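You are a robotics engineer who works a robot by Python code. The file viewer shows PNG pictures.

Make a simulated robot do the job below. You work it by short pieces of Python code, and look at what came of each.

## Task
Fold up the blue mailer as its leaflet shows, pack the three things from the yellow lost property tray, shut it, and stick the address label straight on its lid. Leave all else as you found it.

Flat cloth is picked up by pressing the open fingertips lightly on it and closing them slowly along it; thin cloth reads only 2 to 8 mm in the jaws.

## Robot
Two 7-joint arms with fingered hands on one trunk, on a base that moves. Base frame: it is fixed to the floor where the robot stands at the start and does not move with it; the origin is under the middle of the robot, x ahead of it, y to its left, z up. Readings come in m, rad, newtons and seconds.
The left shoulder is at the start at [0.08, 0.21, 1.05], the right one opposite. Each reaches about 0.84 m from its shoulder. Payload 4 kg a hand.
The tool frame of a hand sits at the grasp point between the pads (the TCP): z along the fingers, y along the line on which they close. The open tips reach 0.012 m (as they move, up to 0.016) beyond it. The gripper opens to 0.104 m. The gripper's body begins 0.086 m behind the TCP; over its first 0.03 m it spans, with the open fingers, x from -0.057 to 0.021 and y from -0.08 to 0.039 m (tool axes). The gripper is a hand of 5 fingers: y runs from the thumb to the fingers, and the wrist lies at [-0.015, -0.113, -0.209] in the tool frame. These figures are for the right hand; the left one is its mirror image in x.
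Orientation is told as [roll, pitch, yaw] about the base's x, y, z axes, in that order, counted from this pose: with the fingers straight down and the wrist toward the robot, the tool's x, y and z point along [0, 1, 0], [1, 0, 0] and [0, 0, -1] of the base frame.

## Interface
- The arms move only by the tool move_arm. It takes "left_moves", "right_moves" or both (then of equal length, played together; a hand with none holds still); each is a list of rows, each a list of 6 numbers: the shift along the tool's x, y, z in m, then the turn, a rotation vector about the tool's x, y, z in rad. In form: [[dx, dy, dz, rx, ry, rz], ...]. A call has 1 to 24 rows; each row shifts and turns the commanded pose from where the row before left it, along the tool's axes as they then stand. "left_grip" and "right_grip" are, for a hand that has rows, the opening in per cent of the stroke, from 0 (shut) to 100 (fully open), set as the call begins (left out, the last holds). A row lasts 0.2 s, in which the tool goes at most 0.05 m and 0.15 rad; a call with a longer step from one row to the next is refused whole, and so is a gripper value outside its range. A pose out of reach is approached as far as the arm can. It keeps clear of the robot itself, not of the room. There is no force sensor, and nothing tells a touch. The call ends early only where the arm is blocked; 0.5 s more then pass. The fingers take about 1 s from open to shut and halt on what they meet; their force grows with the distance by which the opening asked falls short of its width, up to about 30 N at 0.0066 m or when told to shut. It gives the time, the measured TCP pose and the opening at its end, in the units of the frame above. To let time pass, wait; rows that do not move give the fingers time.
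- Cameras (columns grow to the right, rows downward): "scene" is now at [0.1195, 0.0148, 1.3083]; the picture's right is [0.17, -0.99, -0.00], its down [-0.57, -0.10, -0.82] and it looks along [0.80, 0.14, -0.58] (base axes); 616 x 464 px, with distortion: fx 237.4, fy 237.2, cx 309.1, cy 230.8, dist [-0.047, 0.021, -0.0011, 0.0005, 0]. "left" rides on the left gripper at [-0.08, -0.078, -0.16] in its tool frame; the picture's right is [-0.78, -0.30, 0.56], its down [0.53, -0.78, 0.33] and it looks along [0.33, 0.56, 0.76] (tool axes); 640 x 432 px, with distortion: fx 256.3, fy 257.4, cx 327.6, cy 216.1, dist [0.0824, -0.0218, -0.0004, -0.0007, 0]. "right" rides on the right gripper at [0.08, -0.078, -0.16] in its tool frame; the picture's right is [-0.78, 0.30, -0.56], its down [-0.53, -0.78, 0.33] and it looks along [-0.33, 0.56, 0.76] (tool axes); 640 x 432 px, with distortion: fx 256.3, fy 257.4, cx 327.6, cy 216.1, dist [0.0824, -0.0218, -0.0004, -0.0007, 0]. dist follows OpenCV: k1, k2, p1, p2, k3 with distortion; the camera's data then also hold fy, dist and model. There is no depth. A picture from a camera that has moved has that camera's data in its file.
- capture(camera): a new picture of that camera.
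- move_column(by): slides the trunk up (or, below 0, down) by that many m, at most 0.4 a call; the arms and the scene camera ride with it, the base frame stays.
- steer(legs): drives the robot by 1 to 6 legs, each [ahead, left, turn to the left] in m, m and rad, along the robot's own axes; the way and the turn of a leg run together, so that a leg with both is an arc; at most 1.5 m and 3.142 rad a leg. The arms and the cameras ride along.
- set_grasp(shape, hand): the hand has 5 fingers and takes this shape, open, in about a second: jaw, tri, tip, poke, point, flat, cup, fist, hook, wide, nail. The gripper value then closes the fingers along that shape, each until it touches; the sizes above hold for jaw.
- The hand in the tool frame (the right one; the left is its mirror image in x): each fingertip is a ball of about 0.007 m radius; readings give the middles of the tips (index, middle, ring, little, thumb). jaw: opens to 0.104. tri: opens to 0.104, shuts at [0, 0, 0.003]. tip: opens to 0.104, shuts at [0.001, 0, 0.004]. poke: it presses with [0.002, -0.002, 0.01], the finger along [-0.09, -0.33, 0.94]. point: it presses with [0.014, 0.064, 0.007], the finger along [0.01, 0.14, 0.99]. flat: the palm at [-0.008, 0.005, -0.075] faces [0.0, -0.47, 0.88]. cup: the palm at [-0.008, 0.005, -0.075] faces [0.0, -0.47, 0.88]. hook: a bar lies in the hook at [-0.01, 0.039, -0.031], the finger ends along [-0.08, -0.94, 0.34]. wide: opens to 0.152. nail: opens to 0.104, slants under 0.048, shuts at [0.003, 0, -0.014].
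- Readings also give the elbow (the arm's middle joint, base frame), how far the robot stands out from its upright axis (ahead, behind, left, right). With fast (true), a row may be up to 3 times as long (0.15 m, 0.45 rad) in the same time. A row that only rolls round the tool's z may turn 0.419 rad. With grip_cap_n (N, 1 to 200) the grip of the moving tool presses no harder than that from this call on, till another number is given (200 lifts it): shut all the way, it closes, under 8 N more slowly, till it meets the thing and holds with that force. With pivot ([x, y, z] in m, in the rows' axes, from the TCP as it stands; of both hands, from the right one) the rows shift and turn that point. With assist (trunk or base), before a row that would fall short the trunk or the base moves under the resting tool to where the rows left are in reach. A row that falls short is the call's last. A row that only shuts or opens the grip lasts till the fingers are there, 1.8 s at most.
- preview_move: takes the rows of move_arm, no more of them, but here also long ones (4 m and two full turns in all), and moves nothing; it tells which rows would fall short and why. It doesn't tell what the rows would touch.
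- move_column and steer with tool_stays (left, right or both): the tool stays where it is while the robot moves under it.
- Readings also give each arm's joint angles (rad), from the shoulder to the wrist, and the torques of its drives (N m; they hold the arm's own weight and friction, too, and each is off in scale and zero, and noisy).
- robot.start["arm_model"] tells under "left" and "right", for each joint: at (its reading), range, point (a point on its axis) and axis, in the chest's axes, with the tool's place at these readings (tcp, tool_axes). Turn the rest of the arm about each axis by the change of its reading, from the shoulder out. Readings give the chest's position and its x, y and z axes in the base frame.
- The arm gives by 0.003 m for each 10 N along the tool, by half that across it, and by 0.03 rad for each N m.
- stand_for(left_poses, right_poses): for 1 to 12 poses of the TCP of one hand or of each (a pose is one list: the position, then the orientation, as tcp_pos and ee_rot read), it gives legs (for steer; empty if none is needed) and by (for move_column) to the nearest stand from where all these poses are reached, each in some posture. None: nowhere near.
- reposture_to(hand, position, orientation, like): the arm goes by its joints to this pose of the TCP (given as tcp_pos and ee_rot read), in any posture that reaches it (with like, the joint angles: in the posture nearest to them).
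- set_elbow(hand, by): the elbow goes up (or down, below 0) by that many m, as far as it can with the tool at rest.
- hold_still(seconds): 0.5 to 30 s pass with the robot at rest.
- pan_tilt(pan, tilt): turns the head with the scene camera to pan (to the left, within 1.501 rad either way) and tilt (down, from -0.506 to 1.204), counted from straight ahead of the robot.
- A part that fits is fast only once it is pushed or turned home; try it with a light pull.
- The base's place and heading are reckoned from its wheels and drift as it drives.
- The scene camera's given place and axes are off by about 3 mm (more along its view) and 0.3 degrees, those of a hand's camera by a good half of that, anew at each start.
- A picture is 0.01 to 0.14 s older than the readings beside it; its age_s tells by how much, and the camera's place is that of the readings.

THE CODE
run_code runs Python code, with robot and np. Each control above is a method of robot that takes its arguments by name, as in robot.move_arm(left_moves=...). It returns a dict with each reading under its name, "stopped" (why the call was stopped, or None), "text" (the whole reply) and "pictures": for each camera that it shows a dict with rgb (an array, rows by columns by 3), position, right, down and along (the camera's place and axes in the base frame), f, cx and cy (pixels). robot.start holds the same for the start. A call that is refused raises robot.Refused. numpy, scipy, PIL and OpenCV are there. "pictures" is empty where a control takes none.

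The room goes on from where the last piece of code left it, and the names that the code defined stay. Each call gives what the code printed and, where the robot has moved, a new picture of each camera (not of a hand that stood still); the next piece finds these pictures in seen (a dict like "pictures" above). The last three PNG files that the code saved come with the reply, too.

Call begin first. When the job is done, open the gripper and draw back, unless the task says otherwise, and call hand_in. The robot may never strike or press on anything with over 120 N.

Request:
begin()

```text
The code runs in /workdir/runs/start0.
t: 0.0
left_tcp_pos: [0.3933, 0.3201, 0.9859]
left_ee_rot: [0.0, 0.001, 0.001]
left_finger_gap: 0.1037
left_shape: jaw
left_fingertips: [[-0.006, 0.0578, 0.0033], [0.0107, 0.0586, 0.0043], [0.0276, 0.06, 0.0006], [0.0431, 0.0575, -0.0192], [0.0001, -0.0589, 0.002]]
left_joint angles: [1.187, 1.292, -0.618, 2.058, 1.271, -2.012, 0.489]
left_joint torques: [0.05, 9.91, 3.44, 0.05, -0.24, 0.68, 0.05]
left_elbow: [0.174, 0.4776, 0.9513]
right_tcp_pos: [0.4931, -0.4496, 0.9681]
right_ee_rot: [0.002, 0.001, 0.0]
right_finger_gap: 0.1039
right_shape: jaw
right_fingertips: [[0.0055, 0.0576, 0.0028], [-0.0108, 0.0592, 0.0036], [-0.0284, 0.0592, -0.0003], [-0.0431, 0.0569, -0.0188], [-0.0001, -0.0595, 0.0023]]
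right_joint angles: [1.082, 1.234, -0.536, 1.501, 0.965, -1.833, -0.072]
right_joint torques: [-0.12, 14.34, 2.93, 3.02, 0.01, 0.87, -0.13]
right_elbow: [0.2011, -0.4607, 0.9349]
trunk travel left (down, up): [-0.425, 0.415]
robot x, y, heading: [0.0042, 0.0, -0.003]
stands out: [0.569, 0.27, 0.552, 0.524]
chest position: [0.0021, -0.0006, 1.0483]
chest axes: [[1.0, 0.0, -0.0021], [0.0, 1.0, 0.0002], [0.0021, -0.0002, 1.0]]
head pan, tilt: [0.173, 0.613]
at 0 s; pictures: scene, right, left
```

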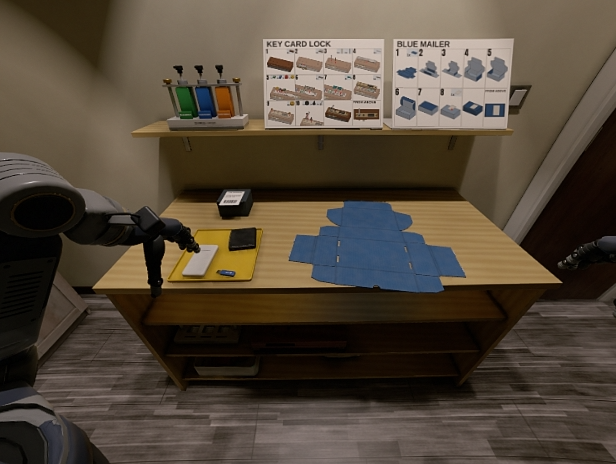

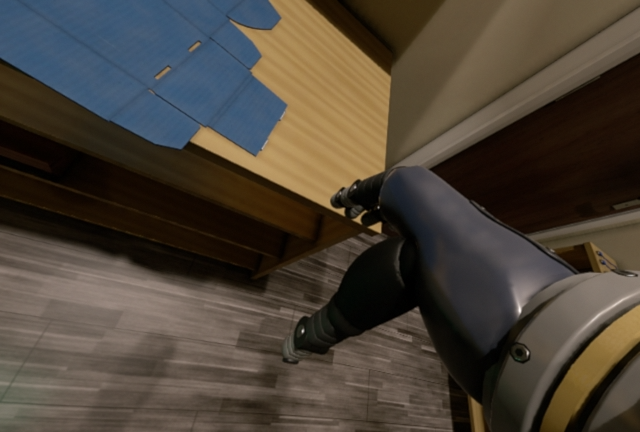

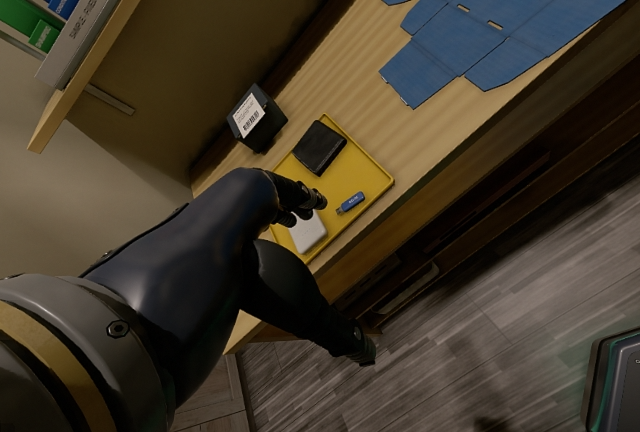

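```python
from PIL import Image
import cv2, os
print(os.getcwd())
print(robot.start.keys())
for k,v in robot.start.items():
    if k not in('pictures','text'): print(k, v)
p=robot.start['pictures']
for c in p:
    print(c,{k:v for k,v in p[c].items() if k!='rgb'})
im=Image.fromarray(p['scene']['rgb'])
im.crop((385,30,525,140)).resize((1120,880),Image.LANCZOS).save('leaf.png')
im.crop((150,170,490,310)).resize((1360,560),Image.LANCZOS).save('tab.png')
```

```text
/workdir/runs/start0
dict_keys(['stopped', 'text', 't', 'left_tcp_pos', 'left_ee_rot', 'left_finger_gap', 'left_shape', 'left_fingertips', 'left_joint angles', 'left_joint torques', 'left_elbow', 'right_tcp_pos', 'right_ee_rot', 'right_finger_gap', 'right_shape', 'right_fingertips', 'right_joint angles', 'right_joint torques', 'right_elbow', 'trunk travel left (down, up)', 'robot x, y, heading', 'stands out', 'chest position', 'chest axes', 'head pan, tilt', 'pictures', 'arm_model'])
stopped None
t 0.0
left_tcp_pos [0.3933, 0.3201, 0.9859]
left_ee_rot [0.0, 0.001, 0.001]
left_finger_gap 0.1037
left_shape jaw
left_fingertips [[-0.006, 0.0578, 0.0033], [0.0107, 0.0586, 0.0043], [0.0276, 0.06, 0.0006], [0.0431, 0.0575, -0.0192], [0.0001, -0.0589, 0.002]]
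left_joint angles [1.187, 1.292, -0.618, 2.058, 1.271, -2.012, 0.489]
left_joint torques [0.05, 9.91, 3.44, 0.05, -0.24, 0.68, 0.05]
left_elbow [0.174, 0.4776, 0.9513]
right_tcp_pos [0.4931, -0.4496, 0.9681]
right_ee_rot [0.002, 0.001, 0.0]
right_finger_gap 0.1039
right_shape jaw
right_fingertips [[0.0055, 0.0576, 0.0028], [-0.0108, 0.0592, 0.0036], [-0.0284, 0.0592, -0.0003], [-0.0431, 0.0569, -0.0188], [-0.0001, -0.0595, 0.0023]]
right_joint angles [1.082, 1.234, -0.536, 1.501, 0.965, -1.833, -0.072]
right_joint torques [-0.12, 14.34, 2.93, 3.02, 0.01, 0.87, -0.13]
right_elbow [0.2011, -0.4607, 0.9349]
trunk travel left (down, up) [-0.425, 0.415]
robot x, y, heading [0.0042, 0.0, -0.003]
stands out [0.569, 0.27, 0.552, 0.524]
chest position [0.0021, -0.0006, 1.0483]
chest axes [[1.0, 0.0, -0.0021], [0.0, 1.0, 0.0002], [0.0021, -0.0002, 1.0]]
head pan, tilt [0.173, 0.613]
arm_model {'left': {'at': [1.18735, 1.29154, -0.6175, 2.05774, 1.27025, -2.01202, 0.48869], 'range': [[-1.8675, 1.8675], [-1.15192, 2.16421], [-2.56563, 2.56563], [0.03491, 2.56563], [-2.86234, 2.86234], [-2.00713, 2.00713], [-3.00197, 3.00197]], 'point': [[0.0776, 0.2102, 0.0702], [0.0777, 0.2102, 0.0002], [0.1102, 0.2904, -0.0245], [0.1734, 0.4778, -0.098], [0.1976, 0.4214, -0.0215], [0.2749, 0.3348, 0.1463], [0.3171, 0.3348, 0.0905]], 'axis': [[-0.0021, 0.0002, 1.0], [0.9274, -0.3741, 0.0021], [-0.3602, -0.8914, 0.2751], [0.6977, -0.4531, -0.5549], [-0.3788, 0.4242, -0.8226], [-0.3743, -0.8831, -0.283], [-0.6037, 0.0003, 0.7972]], 'slides': [False, False, False, False, False, False, False], 'tcp': [0.3888, 0.3198, -0.0627], 'tool_axes': [[0.0, 1.0, -0.0004], [1.0, 0.0, 0.0023], [0.0023, -0.0004, -1.0]]}, 'right': {'at': [1.08176, 1.23308, -0.53529, 1.50168, 0.96482, -1.83277, -0.07086], 'range': [[-1.8675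, 1.8675], [-1.15192, 2.16421], [-2.56563, 2.56563], [0.03491, 2.56563], [-2.86234, 2.86234], [-2.00713, 2.00713], [-3.00197, 3.00197]], 'point': [[0.0776, -0.2098, 0.0703], [0.0777, -0.2098, 0.0003], [0.1177, -0.2848, -0.0294], [0.1993, -0.4595, -0.115], [0.2499, -0.4495, -0.0317], [0.3747, -0.4636, 0.1291], [0.417, -0.4636, 0.0733]], 'axis': [[0.0021, -0.0002, -1.0], [-0.8828, -0.4697, -0.0018], [0.4439, -0.833, -0.3302], [-0.6809, -0.5531, 0.48], [0.6117, -0.0692, 0.788], [-0.0569, -0.9974, -0.0435], [0.6037, 0.0004, -0.7972]], 'slides': [False, False, False, False, False, False, False], 'tcp': [0.4887, -0.4485, -0.0798], 'tool_axes': [[0.0005, 1.0, 0.0008], [1.0, -0.0005, 0.0023], [0.0023, 0.0008, -1.0]]}}
scene {'position': array([0.1195, 0.0148, 1.3083]), 'right': array([ 1.713e-01, -9.852e-01, -5.000e-04]), 'down': array([-0.5685, -0.0984, -0.8167]), 'along': array([ 0.8046,  0.1402, -0.577 ]), 'f': 237.4, 'cx': 309.1, 'cy': 230.8, 'fy': 237.2, 'dist': array([-0.047 ,  0.021 , -0.0011,  0.0005,  0.    ]), 'model': 'radial', 'age_s': 0.052}
right {'position': array([ 0.4166, -0.3701,  1.1268]), 'right': array([ 0.2977, -0.7766,  0.5553]), 'down': array([-0.7766, -0.5352, -0.3322]), 'along': array([ 0.5552, -0.3324, -0.7624]), 'f': 256.3, 'cx': 327.6, 'cy': 216.1, 'fy': 257.4, 'dist': array([ 0.0824, -0.0218, -0.0004, -0.0007,  0.    ]), 'model': 'radial', 'age_s': 0.049}
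left {'position': array([0.3137, 0.2402, 1.1469]), 'right': array([-0.2969, -0.7773, -0.5547]), 'down': array([-0.7773,  0.534 , -0.3324]), 'along': array([ 0.5546,  0.3326, -0.7628]), 'f': 256.3, 'cx': 327.6, 'cy': 216.1, 'fy': 257.4, 'dist': array([ 0.0824, -0.0218, -0.0004, -0.0007,  0.    ]), 'model': 'radial', 'age_s': 0.047}
at 0 s; pictures: leaf.png, tab.png
```

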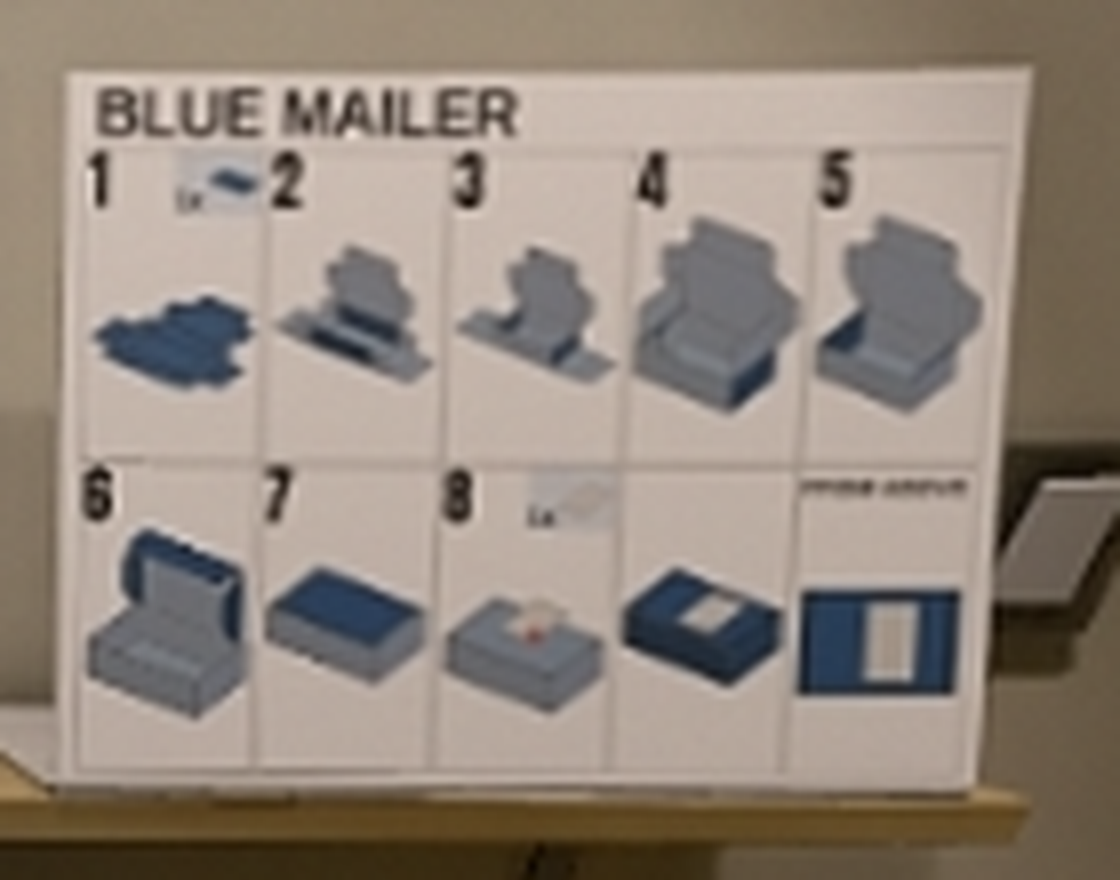

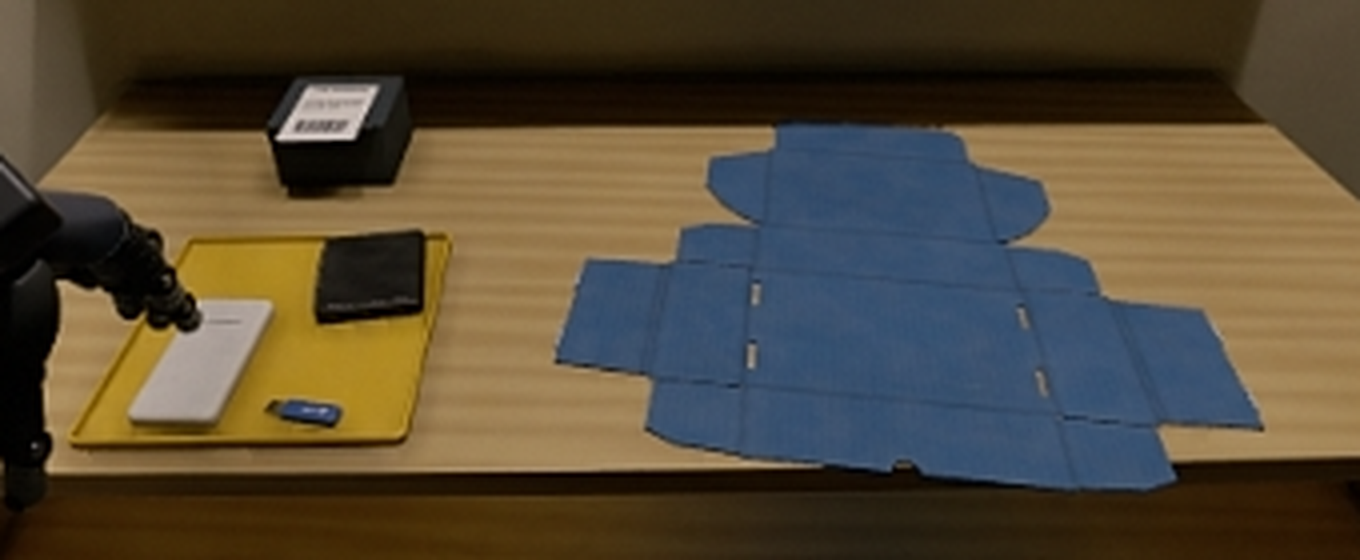

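```python
lib = r'''
import numpy as np, cv2
from PIL import Image, ImageDraw
from scipy.spatial.transform import Rotation as Rot
R0=np.array([[0,1,0],[1,0,0],[0,0,-1.]]).T
def rpy2R(r): return Rot.from_euler('xyz',r).as_matrix()@R0
def R2rpy(R): return Rot.from_matrix(R@R0.T).as_euler('xyz')
def camK(c): return np.array([[c['f'],0,c['cx']],[0,c.get('fy',c['f']),c['cy']],[0,0,1.]])
def camR(c): return np.array([c['right'],c['down'],c['along']],float)
def ray(c,u,v):
    p=cv2.undistortPointsIter(np.array([[[u,v]]],float),camK(c),np.array(c['dist'],float),None,None,(3,100,1e-9))[0,0]
    d=camR(c).T@np.array([p[0],p[1],1.]); return np.array(c['position'],float), d/np.linalg.norm(d)
def onz(c,u,v,z):
    o,d=ray(c,u,v); return o+d*(z-o[2])/d[2]
def onplane(c,u,v,p0,n):
    o,d=ray(c,u,v); n=np.array(n,float); return o+d*((np.array(p0)-o)@n)/(d@n)
def proj(c,P):
    P=np.atleast_2d(np.array(P,float)); Q=(P-np.array(c['position']))@camR(c).T
    uv,_=cv2.projectPoints(Q.reshape(-1,1,3),np.zeros(3),np.zeros(3),camK(c),np.array(c['dist'],float))
    uv=uv[:,0]; uv[Q[:,2]<0.01]=np.nan
    return uv
def tri(*obs):
    A=np.zeros((3,3));b=np.zeros(3);rs=[]
    for c,u,v in obs:
        o,d=ray(c,u,v);M=np.eye(3)-np.outer(d,d);A+=M;b+=M@o;rs.append((o,M))
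    P=np.linalg.solve(A,b)
    return P,[round(float(np.linalg.norm(M@(P-o))),4) for o,M in rs]
def crop(c,box,s,name,grid=0,gain=1.0,marks=None):
    a=c['rgb'] if isinstance(c,dict) else c
    if gain!=1.0: a=(255*(a/255.)**(1/gain)).astype(np.uint8)
    im=Image.fromarray(a).crop(box); im=im.resize((int(im.width*s),int(im.height*s)),Image.BICUBIC)
    d=ImageDraw.Draw(im)
    if grid:
        for x in range((box[0]//grid+1)*grid,box[2],grid):
            X=(x+.5-box[0])*s; d.line([(X,0),(X,8)],fill=(255,255,0)); d.text((X+2,8),str(x),fill=(255,255,0))
            for y in range((box[1]//grid+1)*grid,box[3],grid):
                Y=(y+.5-box[1])*s; d.ellipse([X-1,Y-1,X+1,Y+1],fill=(255,255,0))
        for y in range((box[1]//grid+1)*grid,box[3],grid):
            Y=(y+.5-box[1])*s; d.line([(0,Y),(8,Y)],fill=(255,255,0)); d.text((10,Y-5),str(y),fill=(255,255,0))
    if marks is not None:
        for P in marks:
            uv=proj(c,P); pts=[((u+.5-box[0])*s,(v+.5-box[1])*s) for u,v in uv if np.isfinite(u)]
            if len(pts)==1:
                X,Y=pts[0]; d.ellipse([X-3,Y-3,X+3,Y+3],outline=(255,0,0))
            elif pts: d.line(pts,fill=(255,0,0))
    im.save(name); return im
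def ortho(c,z,x0,x1,y0,y1,res,name=None,grid=0.05,gain=1.0):
    # top view: up = +x, left = +y
    xs=np.arange(x1,x0,-res); ys=np.arange(y1,y0,-res)
    X,Y=np.meshgrid(xs,ys,indexing='ij'); P=np.stack([X.ravel(),Y.ravel(),np.full(X.size,z)],1)
    uv=np.nan_to_num(proj(c,P),nan=-100).reshape(len(xs),len(ys),2).astype(np.float32)
    a=cv2.remap(c['rgb'],uv[...,0],uv[...,1],cv2.INTER_CUBIC)
    if gain!=1.0: a=(255*(a/255.)**(1/gain)).astype(np.uint8)
    im=Image.fromarray(a); d=ImageDraw.Draw(im)
    if grid:
        gx=np.arange(np.ceil(x0/grid)*grid,x1,grid); gy=np.arange(np.ceil(y0/grid)*grid,y1,grid)
        for x in gx:
            d.text((2,(x1-x)/res-5),'%.3f'%x,fill=(255,0,0))
            for y in gy:
                u,v=(y1-y)/res,(x1-x)/res; d.line([(u-3,v),(u+3,v)],fill=(255,0,0)); d.line([(u,v-3),(u,v+3)],fill=(255,0,0))
        for y in gy: d.text(((y1-y)/res-14,2),'%.3f'%y,fill=(255,0,0))
    if name: im.save(name)
    return a
'''
open('lib.py','w').write(lib); exec(lib)
np.set_printoptions(precision=4,suppress=True,linewidth=150)
P0=robot.start['pictures']
S,L,Rr=P0['scene'],P0['left'],P0['right']
print(tri((S,150+1262/4,170+430/4),(Rr,256,155)))
print(tri((S,150+1203/4,170+310/4),(Rr,287,104)))
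print(tri((S,150+557/4,170+362/4),(L,413,109)))
print(tri((S,150+587/4,170+260/4),(L,379,71)))
print(tri((S,150+406/4,170+440/4),(L,394,182)))
print(tri((S,132,134),(L,29,150)))
```

```text
(array([ 0.686 , -0.3665,  0.7846]), [0.0015, 0.0015])
(array([ 0.8216, -0.3612,  0.7902]), [0.0027, 0.0027])
(array([0.6672, 0.1767, 0.7844]), [0.0046, 0.0046])
(array([0.8038, 0.1807, 0.7873]), [0.0047, 0.0047])
(array([0.5584, 0.2642, 0.792 ]), [0.0051, 0.0051])
(array([0.9176, 0.8349, 1.1014]), [0.0011, 0.0011])
at 0 s; pictures: none, as the robot has not moved
```

```python
ortho(S,0.785,0.4,1.4,-0.75,0.85,0.00125,'o.png',grid=0.1);
```

```text
at 0 s; pictures: o.png
```

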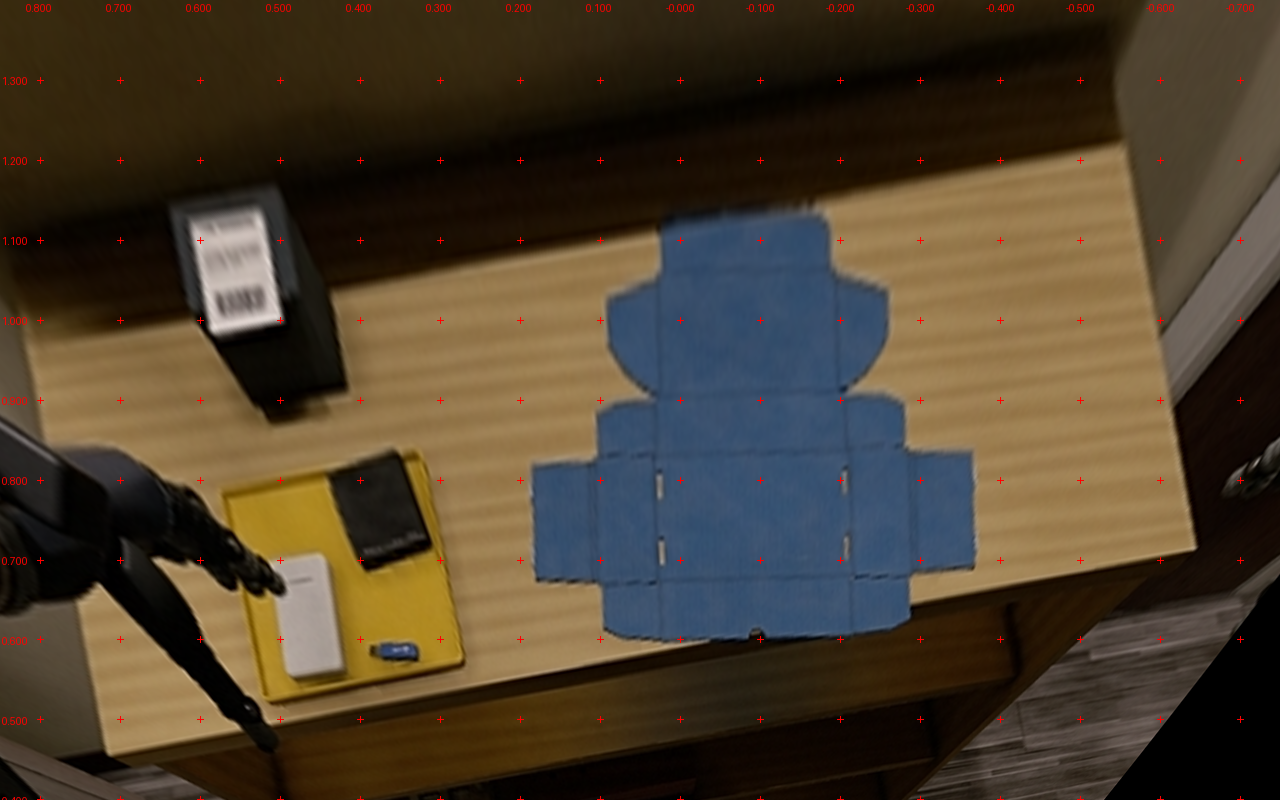

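```python
for uv in [(392,128),(506,128),(264,128),(383,128),(513,134),(132,134)]:
    print(uv,onz(S,*uv,1.105))
print([m for m in dir(robot) if not m.startswith('_')])
```

```text
(392, 128) [ 1.1518 -0.1377  1.105 ]
(506, 128) [ 1.2519 -0.6002  1.105 ]
(264, 128) [1.0622 0.3587 1.105 ]
(383, 128) [ 1.1443 -0.1023  1.105 ]
(513, 134) [ 1.1429 -0.5733  1.105 ]
(132, 134) [0.9039 0.8194 1.105 ]
['Refused', 'start']
at 0 s; pictures: none, as the robot has not moved
```

```python
lib2 = r'''
class St: pass
if 'G' not in globals():
    G=St(); G.last=robot.start; G.cmd={}; G.pics=dict(robot.start['pictures'])
def meas(h,r=None):
    r=r or G.last
    return np.array(r[h+'_tcp_pos'],float), rpy2R(r[h+'_ee_rot'])
def upd(r):
    if 'left_tcp_pos' in r: G.last=r
    G.pics.update(r.get('pictures') or {})
    if r.get('stopped'): print('STOPPED:',r['stopped'])
    return r
def sync(h=None):
    for k in ([h] if h else ['left','right']): G.cmd[k]=meas(k)
def interp(p0,Ra,p1,Rb,n):
    rv=Rot.from_matrix(Ra.T@Rb).as_rotvec()
    return [(p0+(p1-p0)*i/n, Ra@Rot.from_rotvec(rv*i/n).as_matrix()) for i in range(1,n+1)]
def nsteps(p0,Ra,p1,Rb,v,w):
    return max(1,int(np.ceil(np.linalg.norm(p1-p0)/v-1e-9)),int(np.ceil(np.linalg.norm(Rot.from_matrix(Ra.T@Rb).as_rotvec())/w-1e-9)))
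def torows(p,R,poses):
    rows=[]
    for q,Q in poses:
        rows.append([float(x) for x in np.r_[R.T@(q-p),Rot.from_matrix(R.T@Q).as_rotvec()]]); p,R=q,Q
    return rows
def dense(h,wps,v=0.04,w=0.13):
    p,R=G.cmd[h]; out=[]
    for q,Q in wps:
        q=np.array(q,float); Q=R if Q is None else Q
        out+=interp(p,R,q,Q,nsteps(p,R,q,Q,v,w)); p,R=q,Q
    return out
def play(L=None,R=None,lg=None,rg=None,quiet=False,**kw):
    P={'left':L,'right':R}; P={k:list(v) for k,v in P.items() if v is not None}
    n=max(len(v) for v in P.values())
    for k in P: P[k]+= [P[k][-1] if P[k] else G.cmd[k]]*(n-len(P[k]))
    gr={'left':lg,'right':rg}; r=None
    nch=int(np.ceil(n/24)); sz=int(np.ceil(n/nch))
    for i in range(0,n,sz):
        a=dict(kw)
        for k in P:
            a[k+'_moves']=torows(*G.cmd[k],P[k][i:i+sz])
            if gr[k] is not None and i==0: a[k+'_grip']=float(gr[k])
        r=upd(robot.move_arm(**a))
        for k in P: G.cmd[k]=P[k][i:i+sz][-1]
        if r.get('stopped'):
            for k in P: sync(k)
            break
    if not quiet:
        for k in P: rep(k)
    return r
def rep(k):
    p,R=meas(k); q,Q=G.cmd[k]
    print(k,'at',p,'rpy',np.array(G.last[k+'_ee_rot']),'err',(p-q).round(4),'rot err %.3f'%np.linalg.norm(Rot.from_matrix(Q.T@R).as_rotvec()),'gap',G.last[k+'_finger_gap'])
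def go(h,p,R=None,g=None,v=0.04,w=0.13,**kw):
    d=dense(h,[(p,R)],v,w)
    return play(L=d,lg=g,**kw) if h=='left' else play(R=d,rg=g,**kw)
def path(h,wps,g=None,v=0.04,w=0.13,**kw):
    d=dense(h,wps,v,w)
    return play(L=d,lg=g,**kw) if h=='left' else play(R=d,rg=g,**kw)
def both(lw,rw,lg=None,rg=None,v=0.04,w=0.13,**kw):
    cur={k:G.cmd[k] for k in('left','right')}; out={'left':[],'right':[]}
    for a,b in zip(lw,rw):
        T={}
        for k,x in(('left',a),('right',b)):
            T[k]=cur[k] if x is None else (np.array(x[0],float),cur[k][1] if x[1] is None else x[1])
        n=max(nsteps(*cur[k],*T[k],v,w) for k in T)
        for k in T: out[k]+=interp(*cur[k],*T[k],n); cur[k]=T[k]
    return play(L=out['left'],R=out['right'],lg=lg,rg=rg,**kw)
def grip(h,g,**kw):
    d=[G.cmd[h]]
    return play(L=d,lg=g,**kw) if h=='left' else play(R=d,rg=g,**kw)
def prev(h,wps):
    p,R=G.cmd[h]
    r=robot.preview_move(**{h+'_moves':torows(p,R,[(np.array(q,float),Q) for q,Q in wps])})
    return r['text']
def cap(c):
    r=robot.capture(camera=c); G.pics.update(r['pictures']); return r['pictures'][c]
def camtool(h):
    s=1 if h=='right' else -1
    pos=np.array([0.08*s,-0.078,-0.16])
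    c=robot.start['pictures'][h]; p,R=meas(h,robot.start)
    return R.T@(np.array(c['position'])-p), R.T@camR(c).T
def tool_for_cam(h,cpos,target,up=(0,0,1)):
    a=np.array(target,float)-np.array(cpos,float); a/=np.linalg.norm(a)
    r=np.cross(a,up); r/=np.linalg.norm(r); d=np.cross(a,r)
    t,C=camtool(h); R=np.array([r,d,a]).T@C.T
    R=Rot.from_matrix(R).as_matrix()
    return np.array(cpos)-R@t,R
'''
open('lib2.py','w').write(lib2); exec(lib2)
sync()
print(onz(L,590,345,0.25),onz(L,590,345,0.3))
p,R=tool_for_cam('right',[0.85,-0.42,1.27],[1.2,-0.42,1.2])
print(p,R2rpy(R)); print(R)
print(prev('right',[(p,R)]))
```

```text
[0.2536 0.1388 0.25  ] [0.257  0.1445 0.3   ]
[ 1.0292 -0.4164  1.1976] [ 0.894  -0.7105 -0.4027]
[[-0.2223  0.6974  0.6813]
 [ 0.7754 -0.2971  0.5571]
 [ 0.591   0.6522 -0.4748]]
right hand would fall short: row 1 (row 1: joint 4 at its end (1 is at the shoulder); short by 0.291 m and 0.541 rad; no clear posture reaches the last pose from here; it does with the base 0.3 m ahead and 0.0 to the left; with assist the robot looks for a place from which the rows are in reach)
right fingertips at the last pose, as now bent (base frame): [[1.069, -0.426, 1.238], [1.074, -0.439, 1.228], [1.075, -0.455, 1.22], [1.064, -0.476, 1.219], [0.988, -0.397, 1.158]]
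at 0 s; pictures: scene
```

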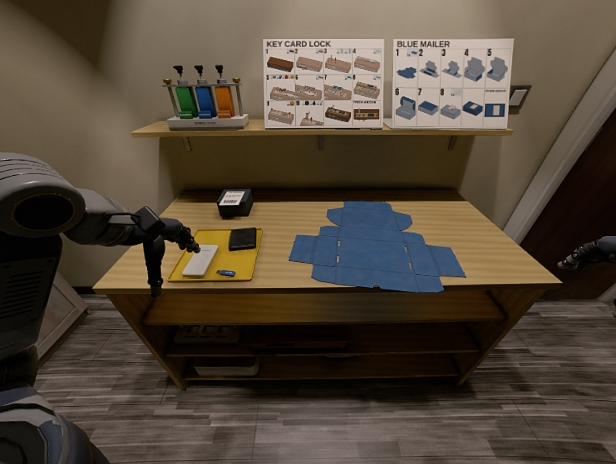

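```python
r=upd(robot.steer(legs=[[0.2,-0.08,0.0]])); sync()
print(r['text'])
```

```text
t: 2.3
left_tcp_pos: [0.586, 0.2426, 0.9868]
left_ee_rot: [0.001, 0.004, 0.005]
left_finger_gap: 0.1037
left_shape: jaw
left_fingertips: [[-0.006, 0.0578, 0.0033], [0.0107, 0.0586, 0.0043], [0.0276, 0.06, 0.0006], [0.0431, 0.0575, -0.0192], [0.0001, -0.0589, 0.002]]
left_joint angles: [1.187, 1.293, -0.618, 2.056, 1.271, -2.012, 0.489]
left_joint torques: [0.07, 9.86, 3.52, 0.01, -0.23, 0.61, -0.02]
left_elbow: [0.3687, 0.4012, 0.9515]
right_tcp_pos: [0.6902, -0.5254, 0.9686]
right_ee_rot: [0.002, 0.003, 0.005]
right_finger_gap: 0.1039
right_shape: jaw
right_fingertips: [[0.0055, 0.0576, 0.0028], [-0.0108, 0.0592, 0.0036], [-0.0284, 0.0592, -0.0003], [-0.0431, 0.0569, -0.0188], [-0.0001, -0.0595, 0.0023]]
right_joint angles: [1.082, 1.234, -0.536, 1.503, 0.965, -1.834, -0.07]
right_joint torques: [-0.03, 13.32, 2.68, 2.99, -0.02, 0.89, 0.11]
right_elbow: [0.3994, -0.5392, 0.9357]
trunk travel left (down, up): [-0.425, 0.415]
robot x, y, heading: [0.1984, -0.0754, 0.003]
stands out: [0.568, 0.27, 0.552, 0.525]
chest position: [0.1974, -0.0791, 1.049]
chest axes: [[1.0, 0.0059, -0.0018], [-0.0059, 1.0, 0.0002], [0.0018, -0.0002, 1.0]]
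head pan, tilt: [0.173, 0.613]
at 2 s; pictures: scene, right, left
```

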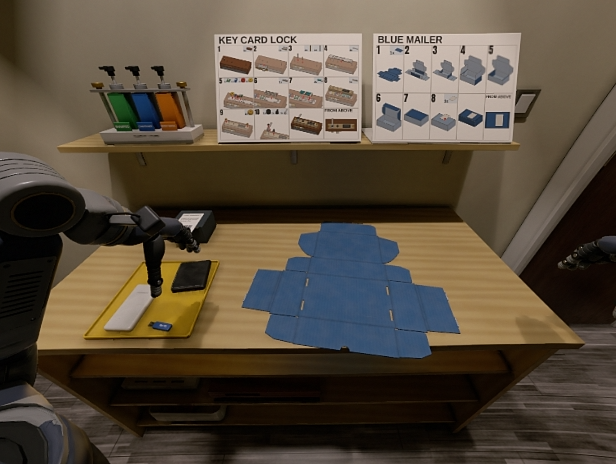

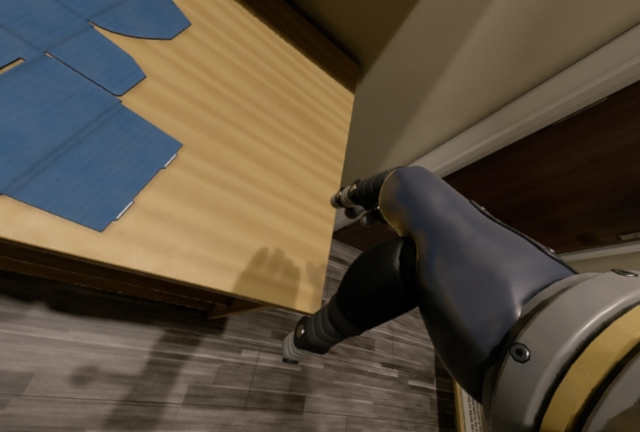

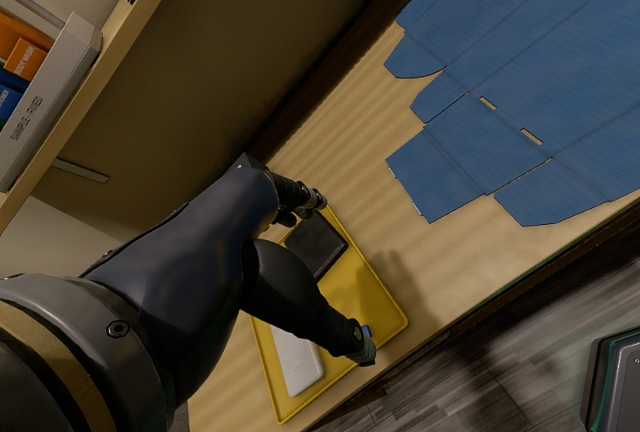

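```python
S1=seen['scene']; L1=seen['left']; R1=seen['right']
print(tri((S,393,39),(S1,374,34)),tri((S,506,128),(S1,512,141)),tri((S,514,38),(S1,521,33)),tri((S,513,134),(S1,519,147)))
for cp,tg in [([0.85,-0.42,1.3],[1.2,-0.42,1.2]),([0.82,-0.42,1.3],[1.2,-0.48,1.18]),([0.80,-0.42,1.3],[1.2,-0.48,1.18])]:
    p,R=tool_for_cam('right',cp,tg)
    print(p,R2rpy(R))
    print(prev('right',[(p,R)]))
```

```text
(array([ 1.1896, -0.0924,  1.3851]), [0.0012, 0.0012]) (array([ 1.1571, -0.5482,  1.1217]), [0.0006, 0.0006]) (array([ 1.6651, -0.6844,  1.4164]), [0.0009, 0.0009]) (array([ 1.2572, -0.6373,  1.0814]), [0.0017, 0.0017])
[ 1.0227 -0.4164  1.2134] [ 0.8547 -0.6356 -0.3782]
right hand would fall short: row 1 (row 1: joint 4 at its end (1 is at the shoulder); short by 0.01 m and 0.017 rad; the last pose is in reach with the trunk moved by 0.05 m; with assist the robot looks for a place from which the rows are in reach)
right fingertips at the last pose, as now bent (base frame): [[1.066, -0.426, 1.25], [1.07, -0.439, 1.24], [1.071, -0.455, 1.232], [1.06, -0.476, 1.231], [0.979, -0.397, 1.177]]
[ 0.9891 -0.443   1.2092] [ 0.8438 -0.6133 -0.5284]
every row is in reach
right fingertips at the last pose, as now bent (base frame): [[1.031, -0.46, 1.245], [1.033, -0.473, 1.235], [1.031, -0.488, 1.226], [1.017, -0.508, 1.226], [0.948, -0.417, 1.174]]
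[ 0.9705 -0.4419  1.2116] [ 0.85   -0.6262 -0.5243]
every row is in reach
right fingertips at the last pose, as now bent (base frame): [[1.012, -0.458, 1.248], [1.014, -0.472, 1.238], [1.013, -0.487, 1.229], [0.998, -0.507, 1.229], [0.93, -0.416, 1.176]]
at 2 s; pictures: scene
```

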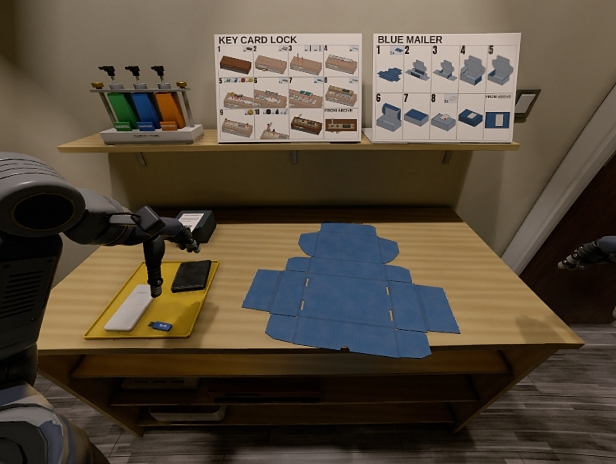

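```python
p,R=tool_for_cam('right',[0.82,-0.42,1.3],[1.2,-0.48,1.18])
r=path('right',[([0.8,-0.47,1.2],R),(p,R)])
c=cap('right'); crop(c,(0,0,640,432),2,'a.png');
```

```text
right at [ 0.9882 -0.4419  1.2074] rpy [ 0.843 -0.613 -0.522] err [-0.0009  0.0011 -0.0018] rot err 0.006 gap 0.1038
at 5 s; pictures: scene, right, a.png
```

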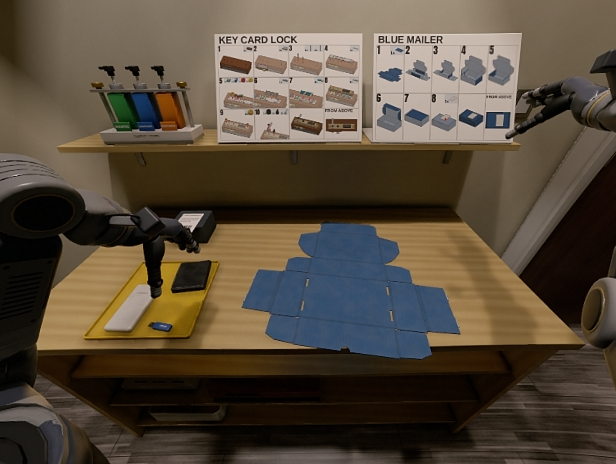

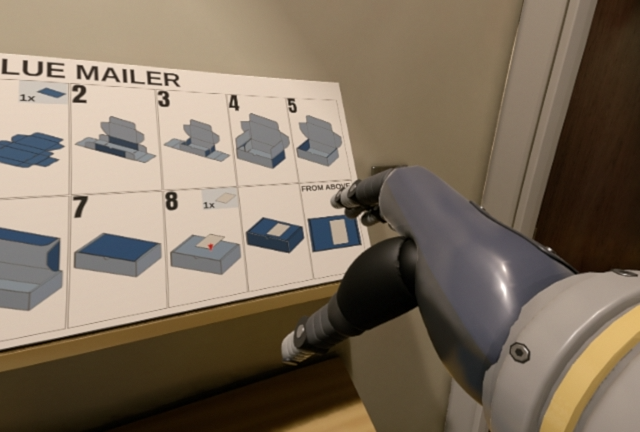

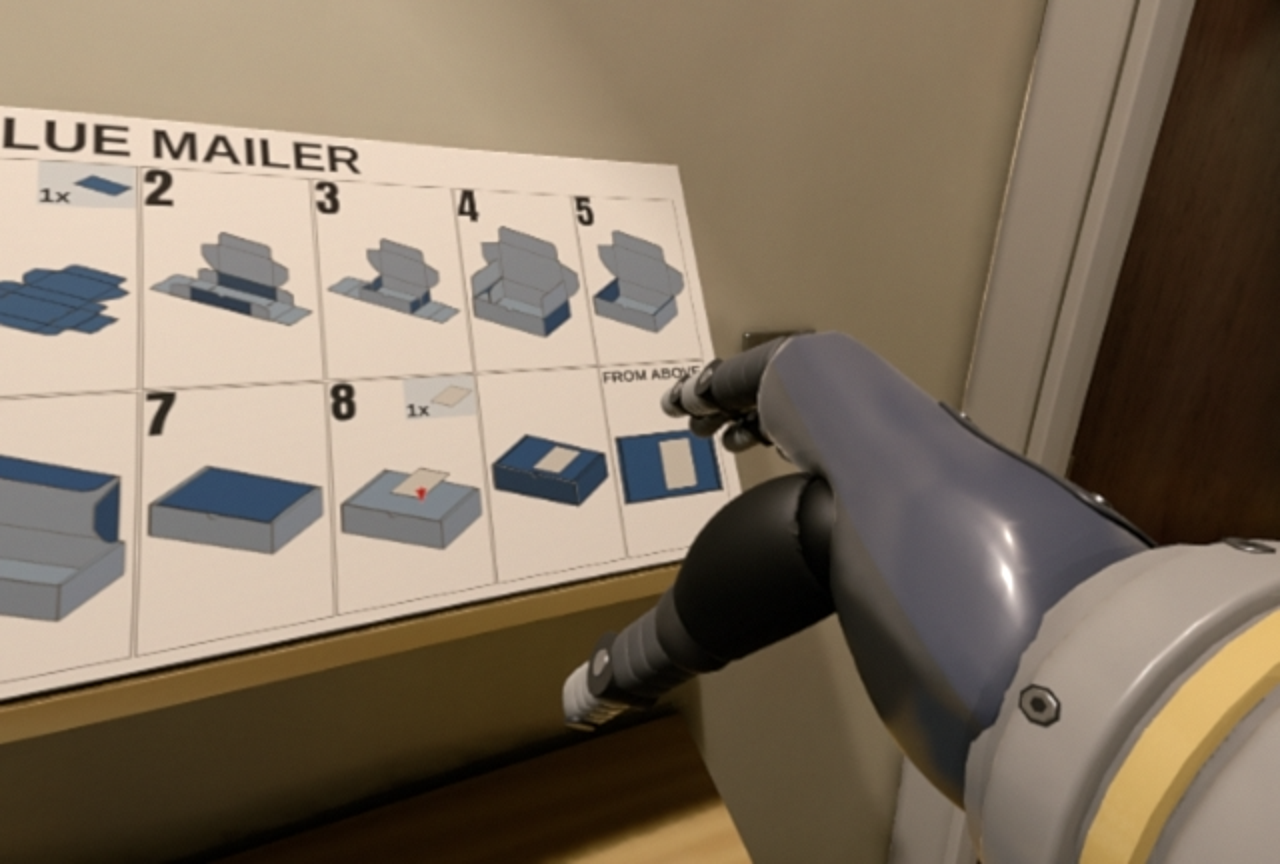

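```python
c1=c; S2=seen['scene']
print(tri((S2,521,33),(c1,339,83)))
print(tri((S2,404.5,49.5),(c1,71,85.5)))
print(tri((S2,404,141),(c1,66,329)))
print(tri((S2,483,108),(c1,300,184)))
crop(c1,(0,70,380,340),4,'a.png');
```

```text
(array([ 1.3097, -0.5174,  1.385 ]), [0.0035, 0.0035])
(array([ 1.2018, -0.1833,  1.3481]), [0.0009, 0.0009])
(array([ 1.0657, -0.2109,  1.1248]), [0.0024, 0.0024])
(array([ 1.1863, -0.439 ,  1.2191]), [0.0128, 0.0128])
at 5 s; pictures: a.png
```

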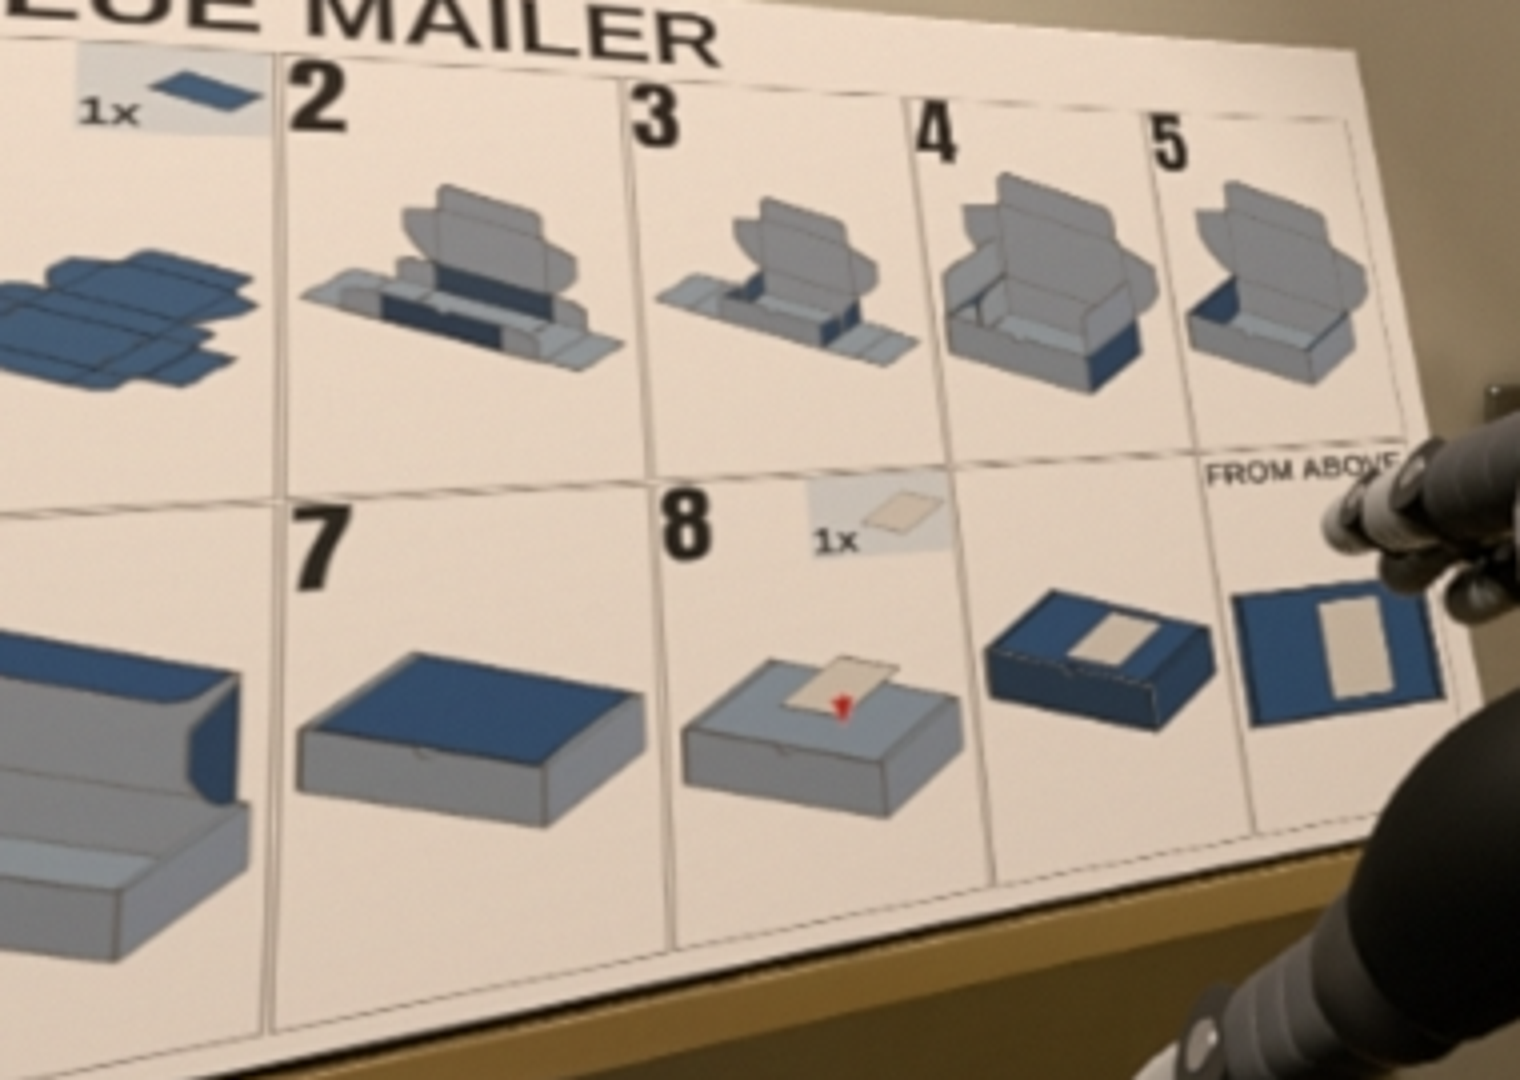

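```python
p,R=tool_for_cam('right',[0.80,-0.27,1.34],[1.2,-0.30,1.12])
print(p)
r=path('right',[(G.cmd['right'][0]+[-0.04,0,0.02],None),(p,R)])
c=cap('right'); crop(c,(0,0,400,300),3.6,'a.png');
```

```text
[ 0.9491 -0.2776  1.2172]
right at [ 0.9499 -0.2743  1.215 ] rpy [ 0.765 -0.427 -0.403] err [ 0.0008  0.0033 -0.0022] rot err 0.004 gap 0.1038
at 7 s; pictures: scene, right, a.png
```

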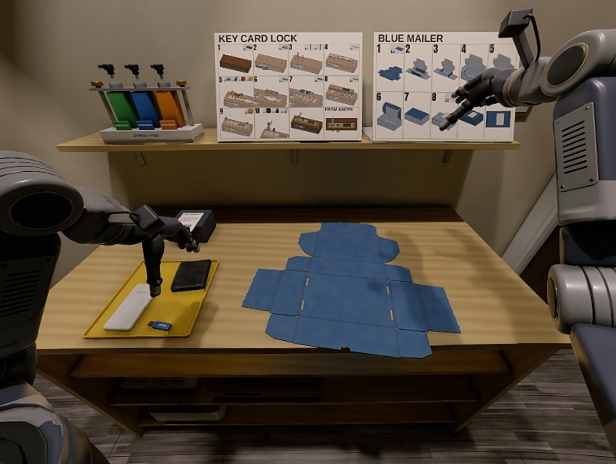

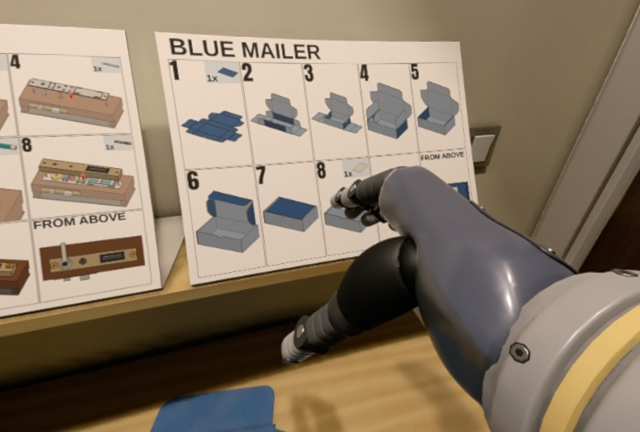

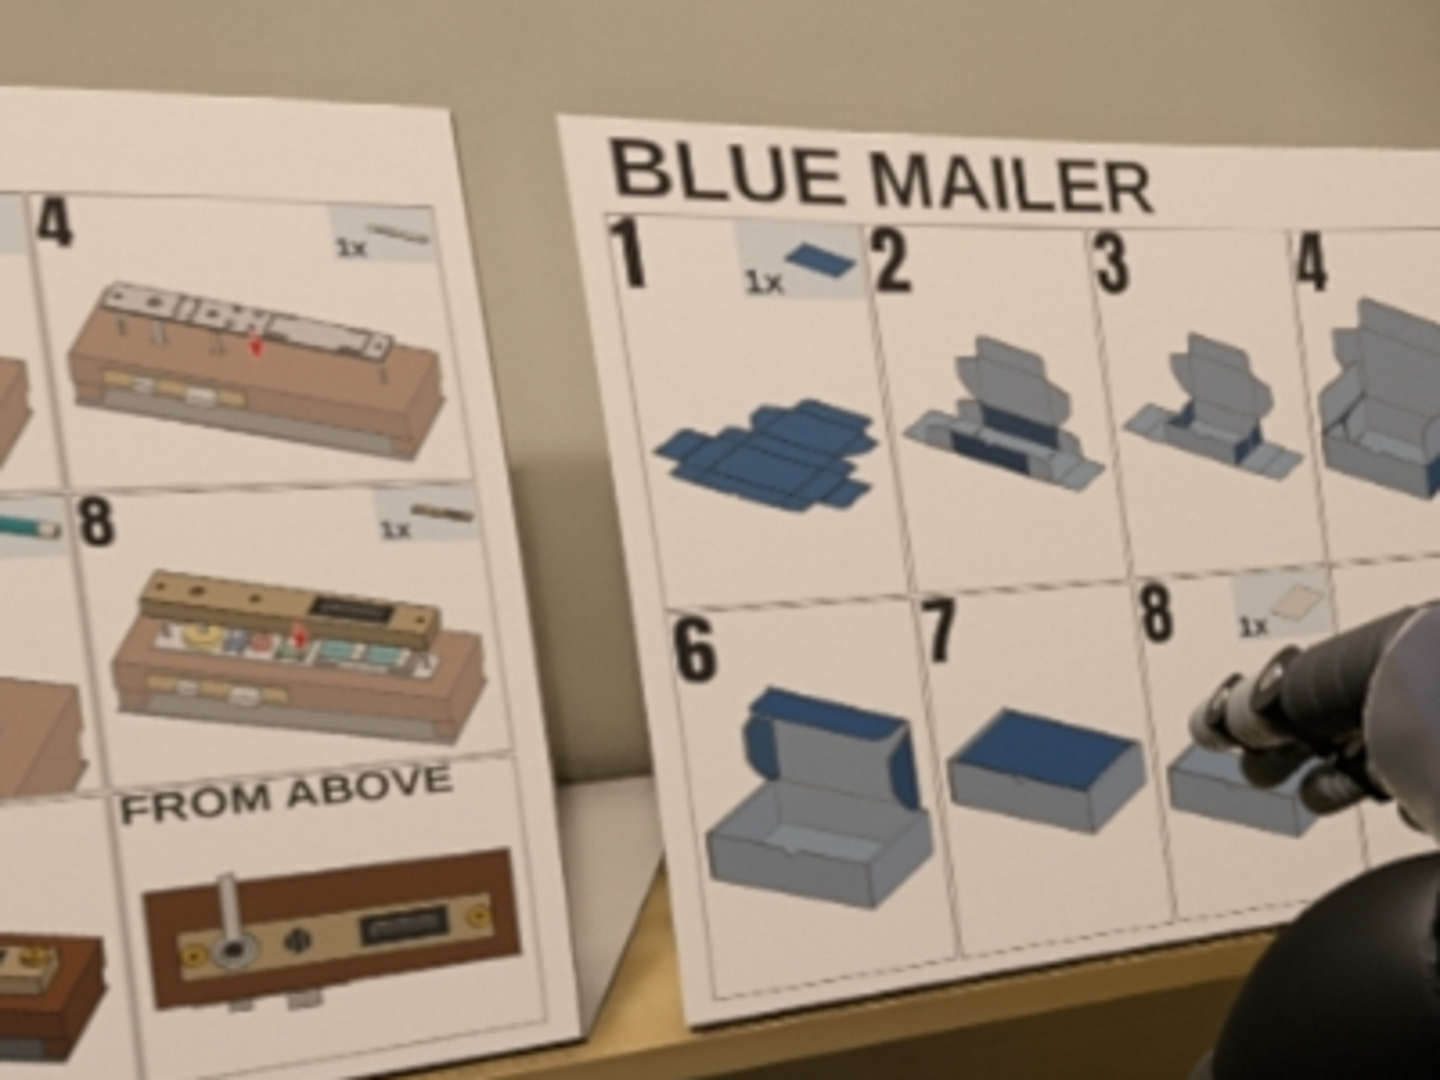

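```python
p,R=tool_for_cam('right',[0.70,-0.25,1.13],[0.80,-0.28,0.785],up=(1,0,0))
print(p,R2rpy(R))
print(prev('right',[([0.8,-0.3,1.15],G.cmd['right'][1]),(p,R)]))
r=path('right',[([0.8,-0.3,1.15],None),(p,R)])
cA=cap('right'); crop(cA,(0,0,640,432),2.2,'a.png');
```

```text
[ 0.7182 -0.2631  0.938 ] [ 0.4321  0.2961 -0.3451]
every row is in reach
right fingertips at the last pose, as now bent (base frame): [[0.772, -0.275, 0.92], [0.765, -0.289, 0.912], [0.759, -0.304, 0.909], [0.753, -0.325, 0.92], [0.664, -0.242, 0.953]]
right at [ 0.7187 -0.2629  0.9376] rpy [ 0.436  0.291 -0.339] err [ 0.0005  0.0002 -0.0004] rot err 0.008 gap 0.1038
at 11 s; pictures: scene, right, a.png
```

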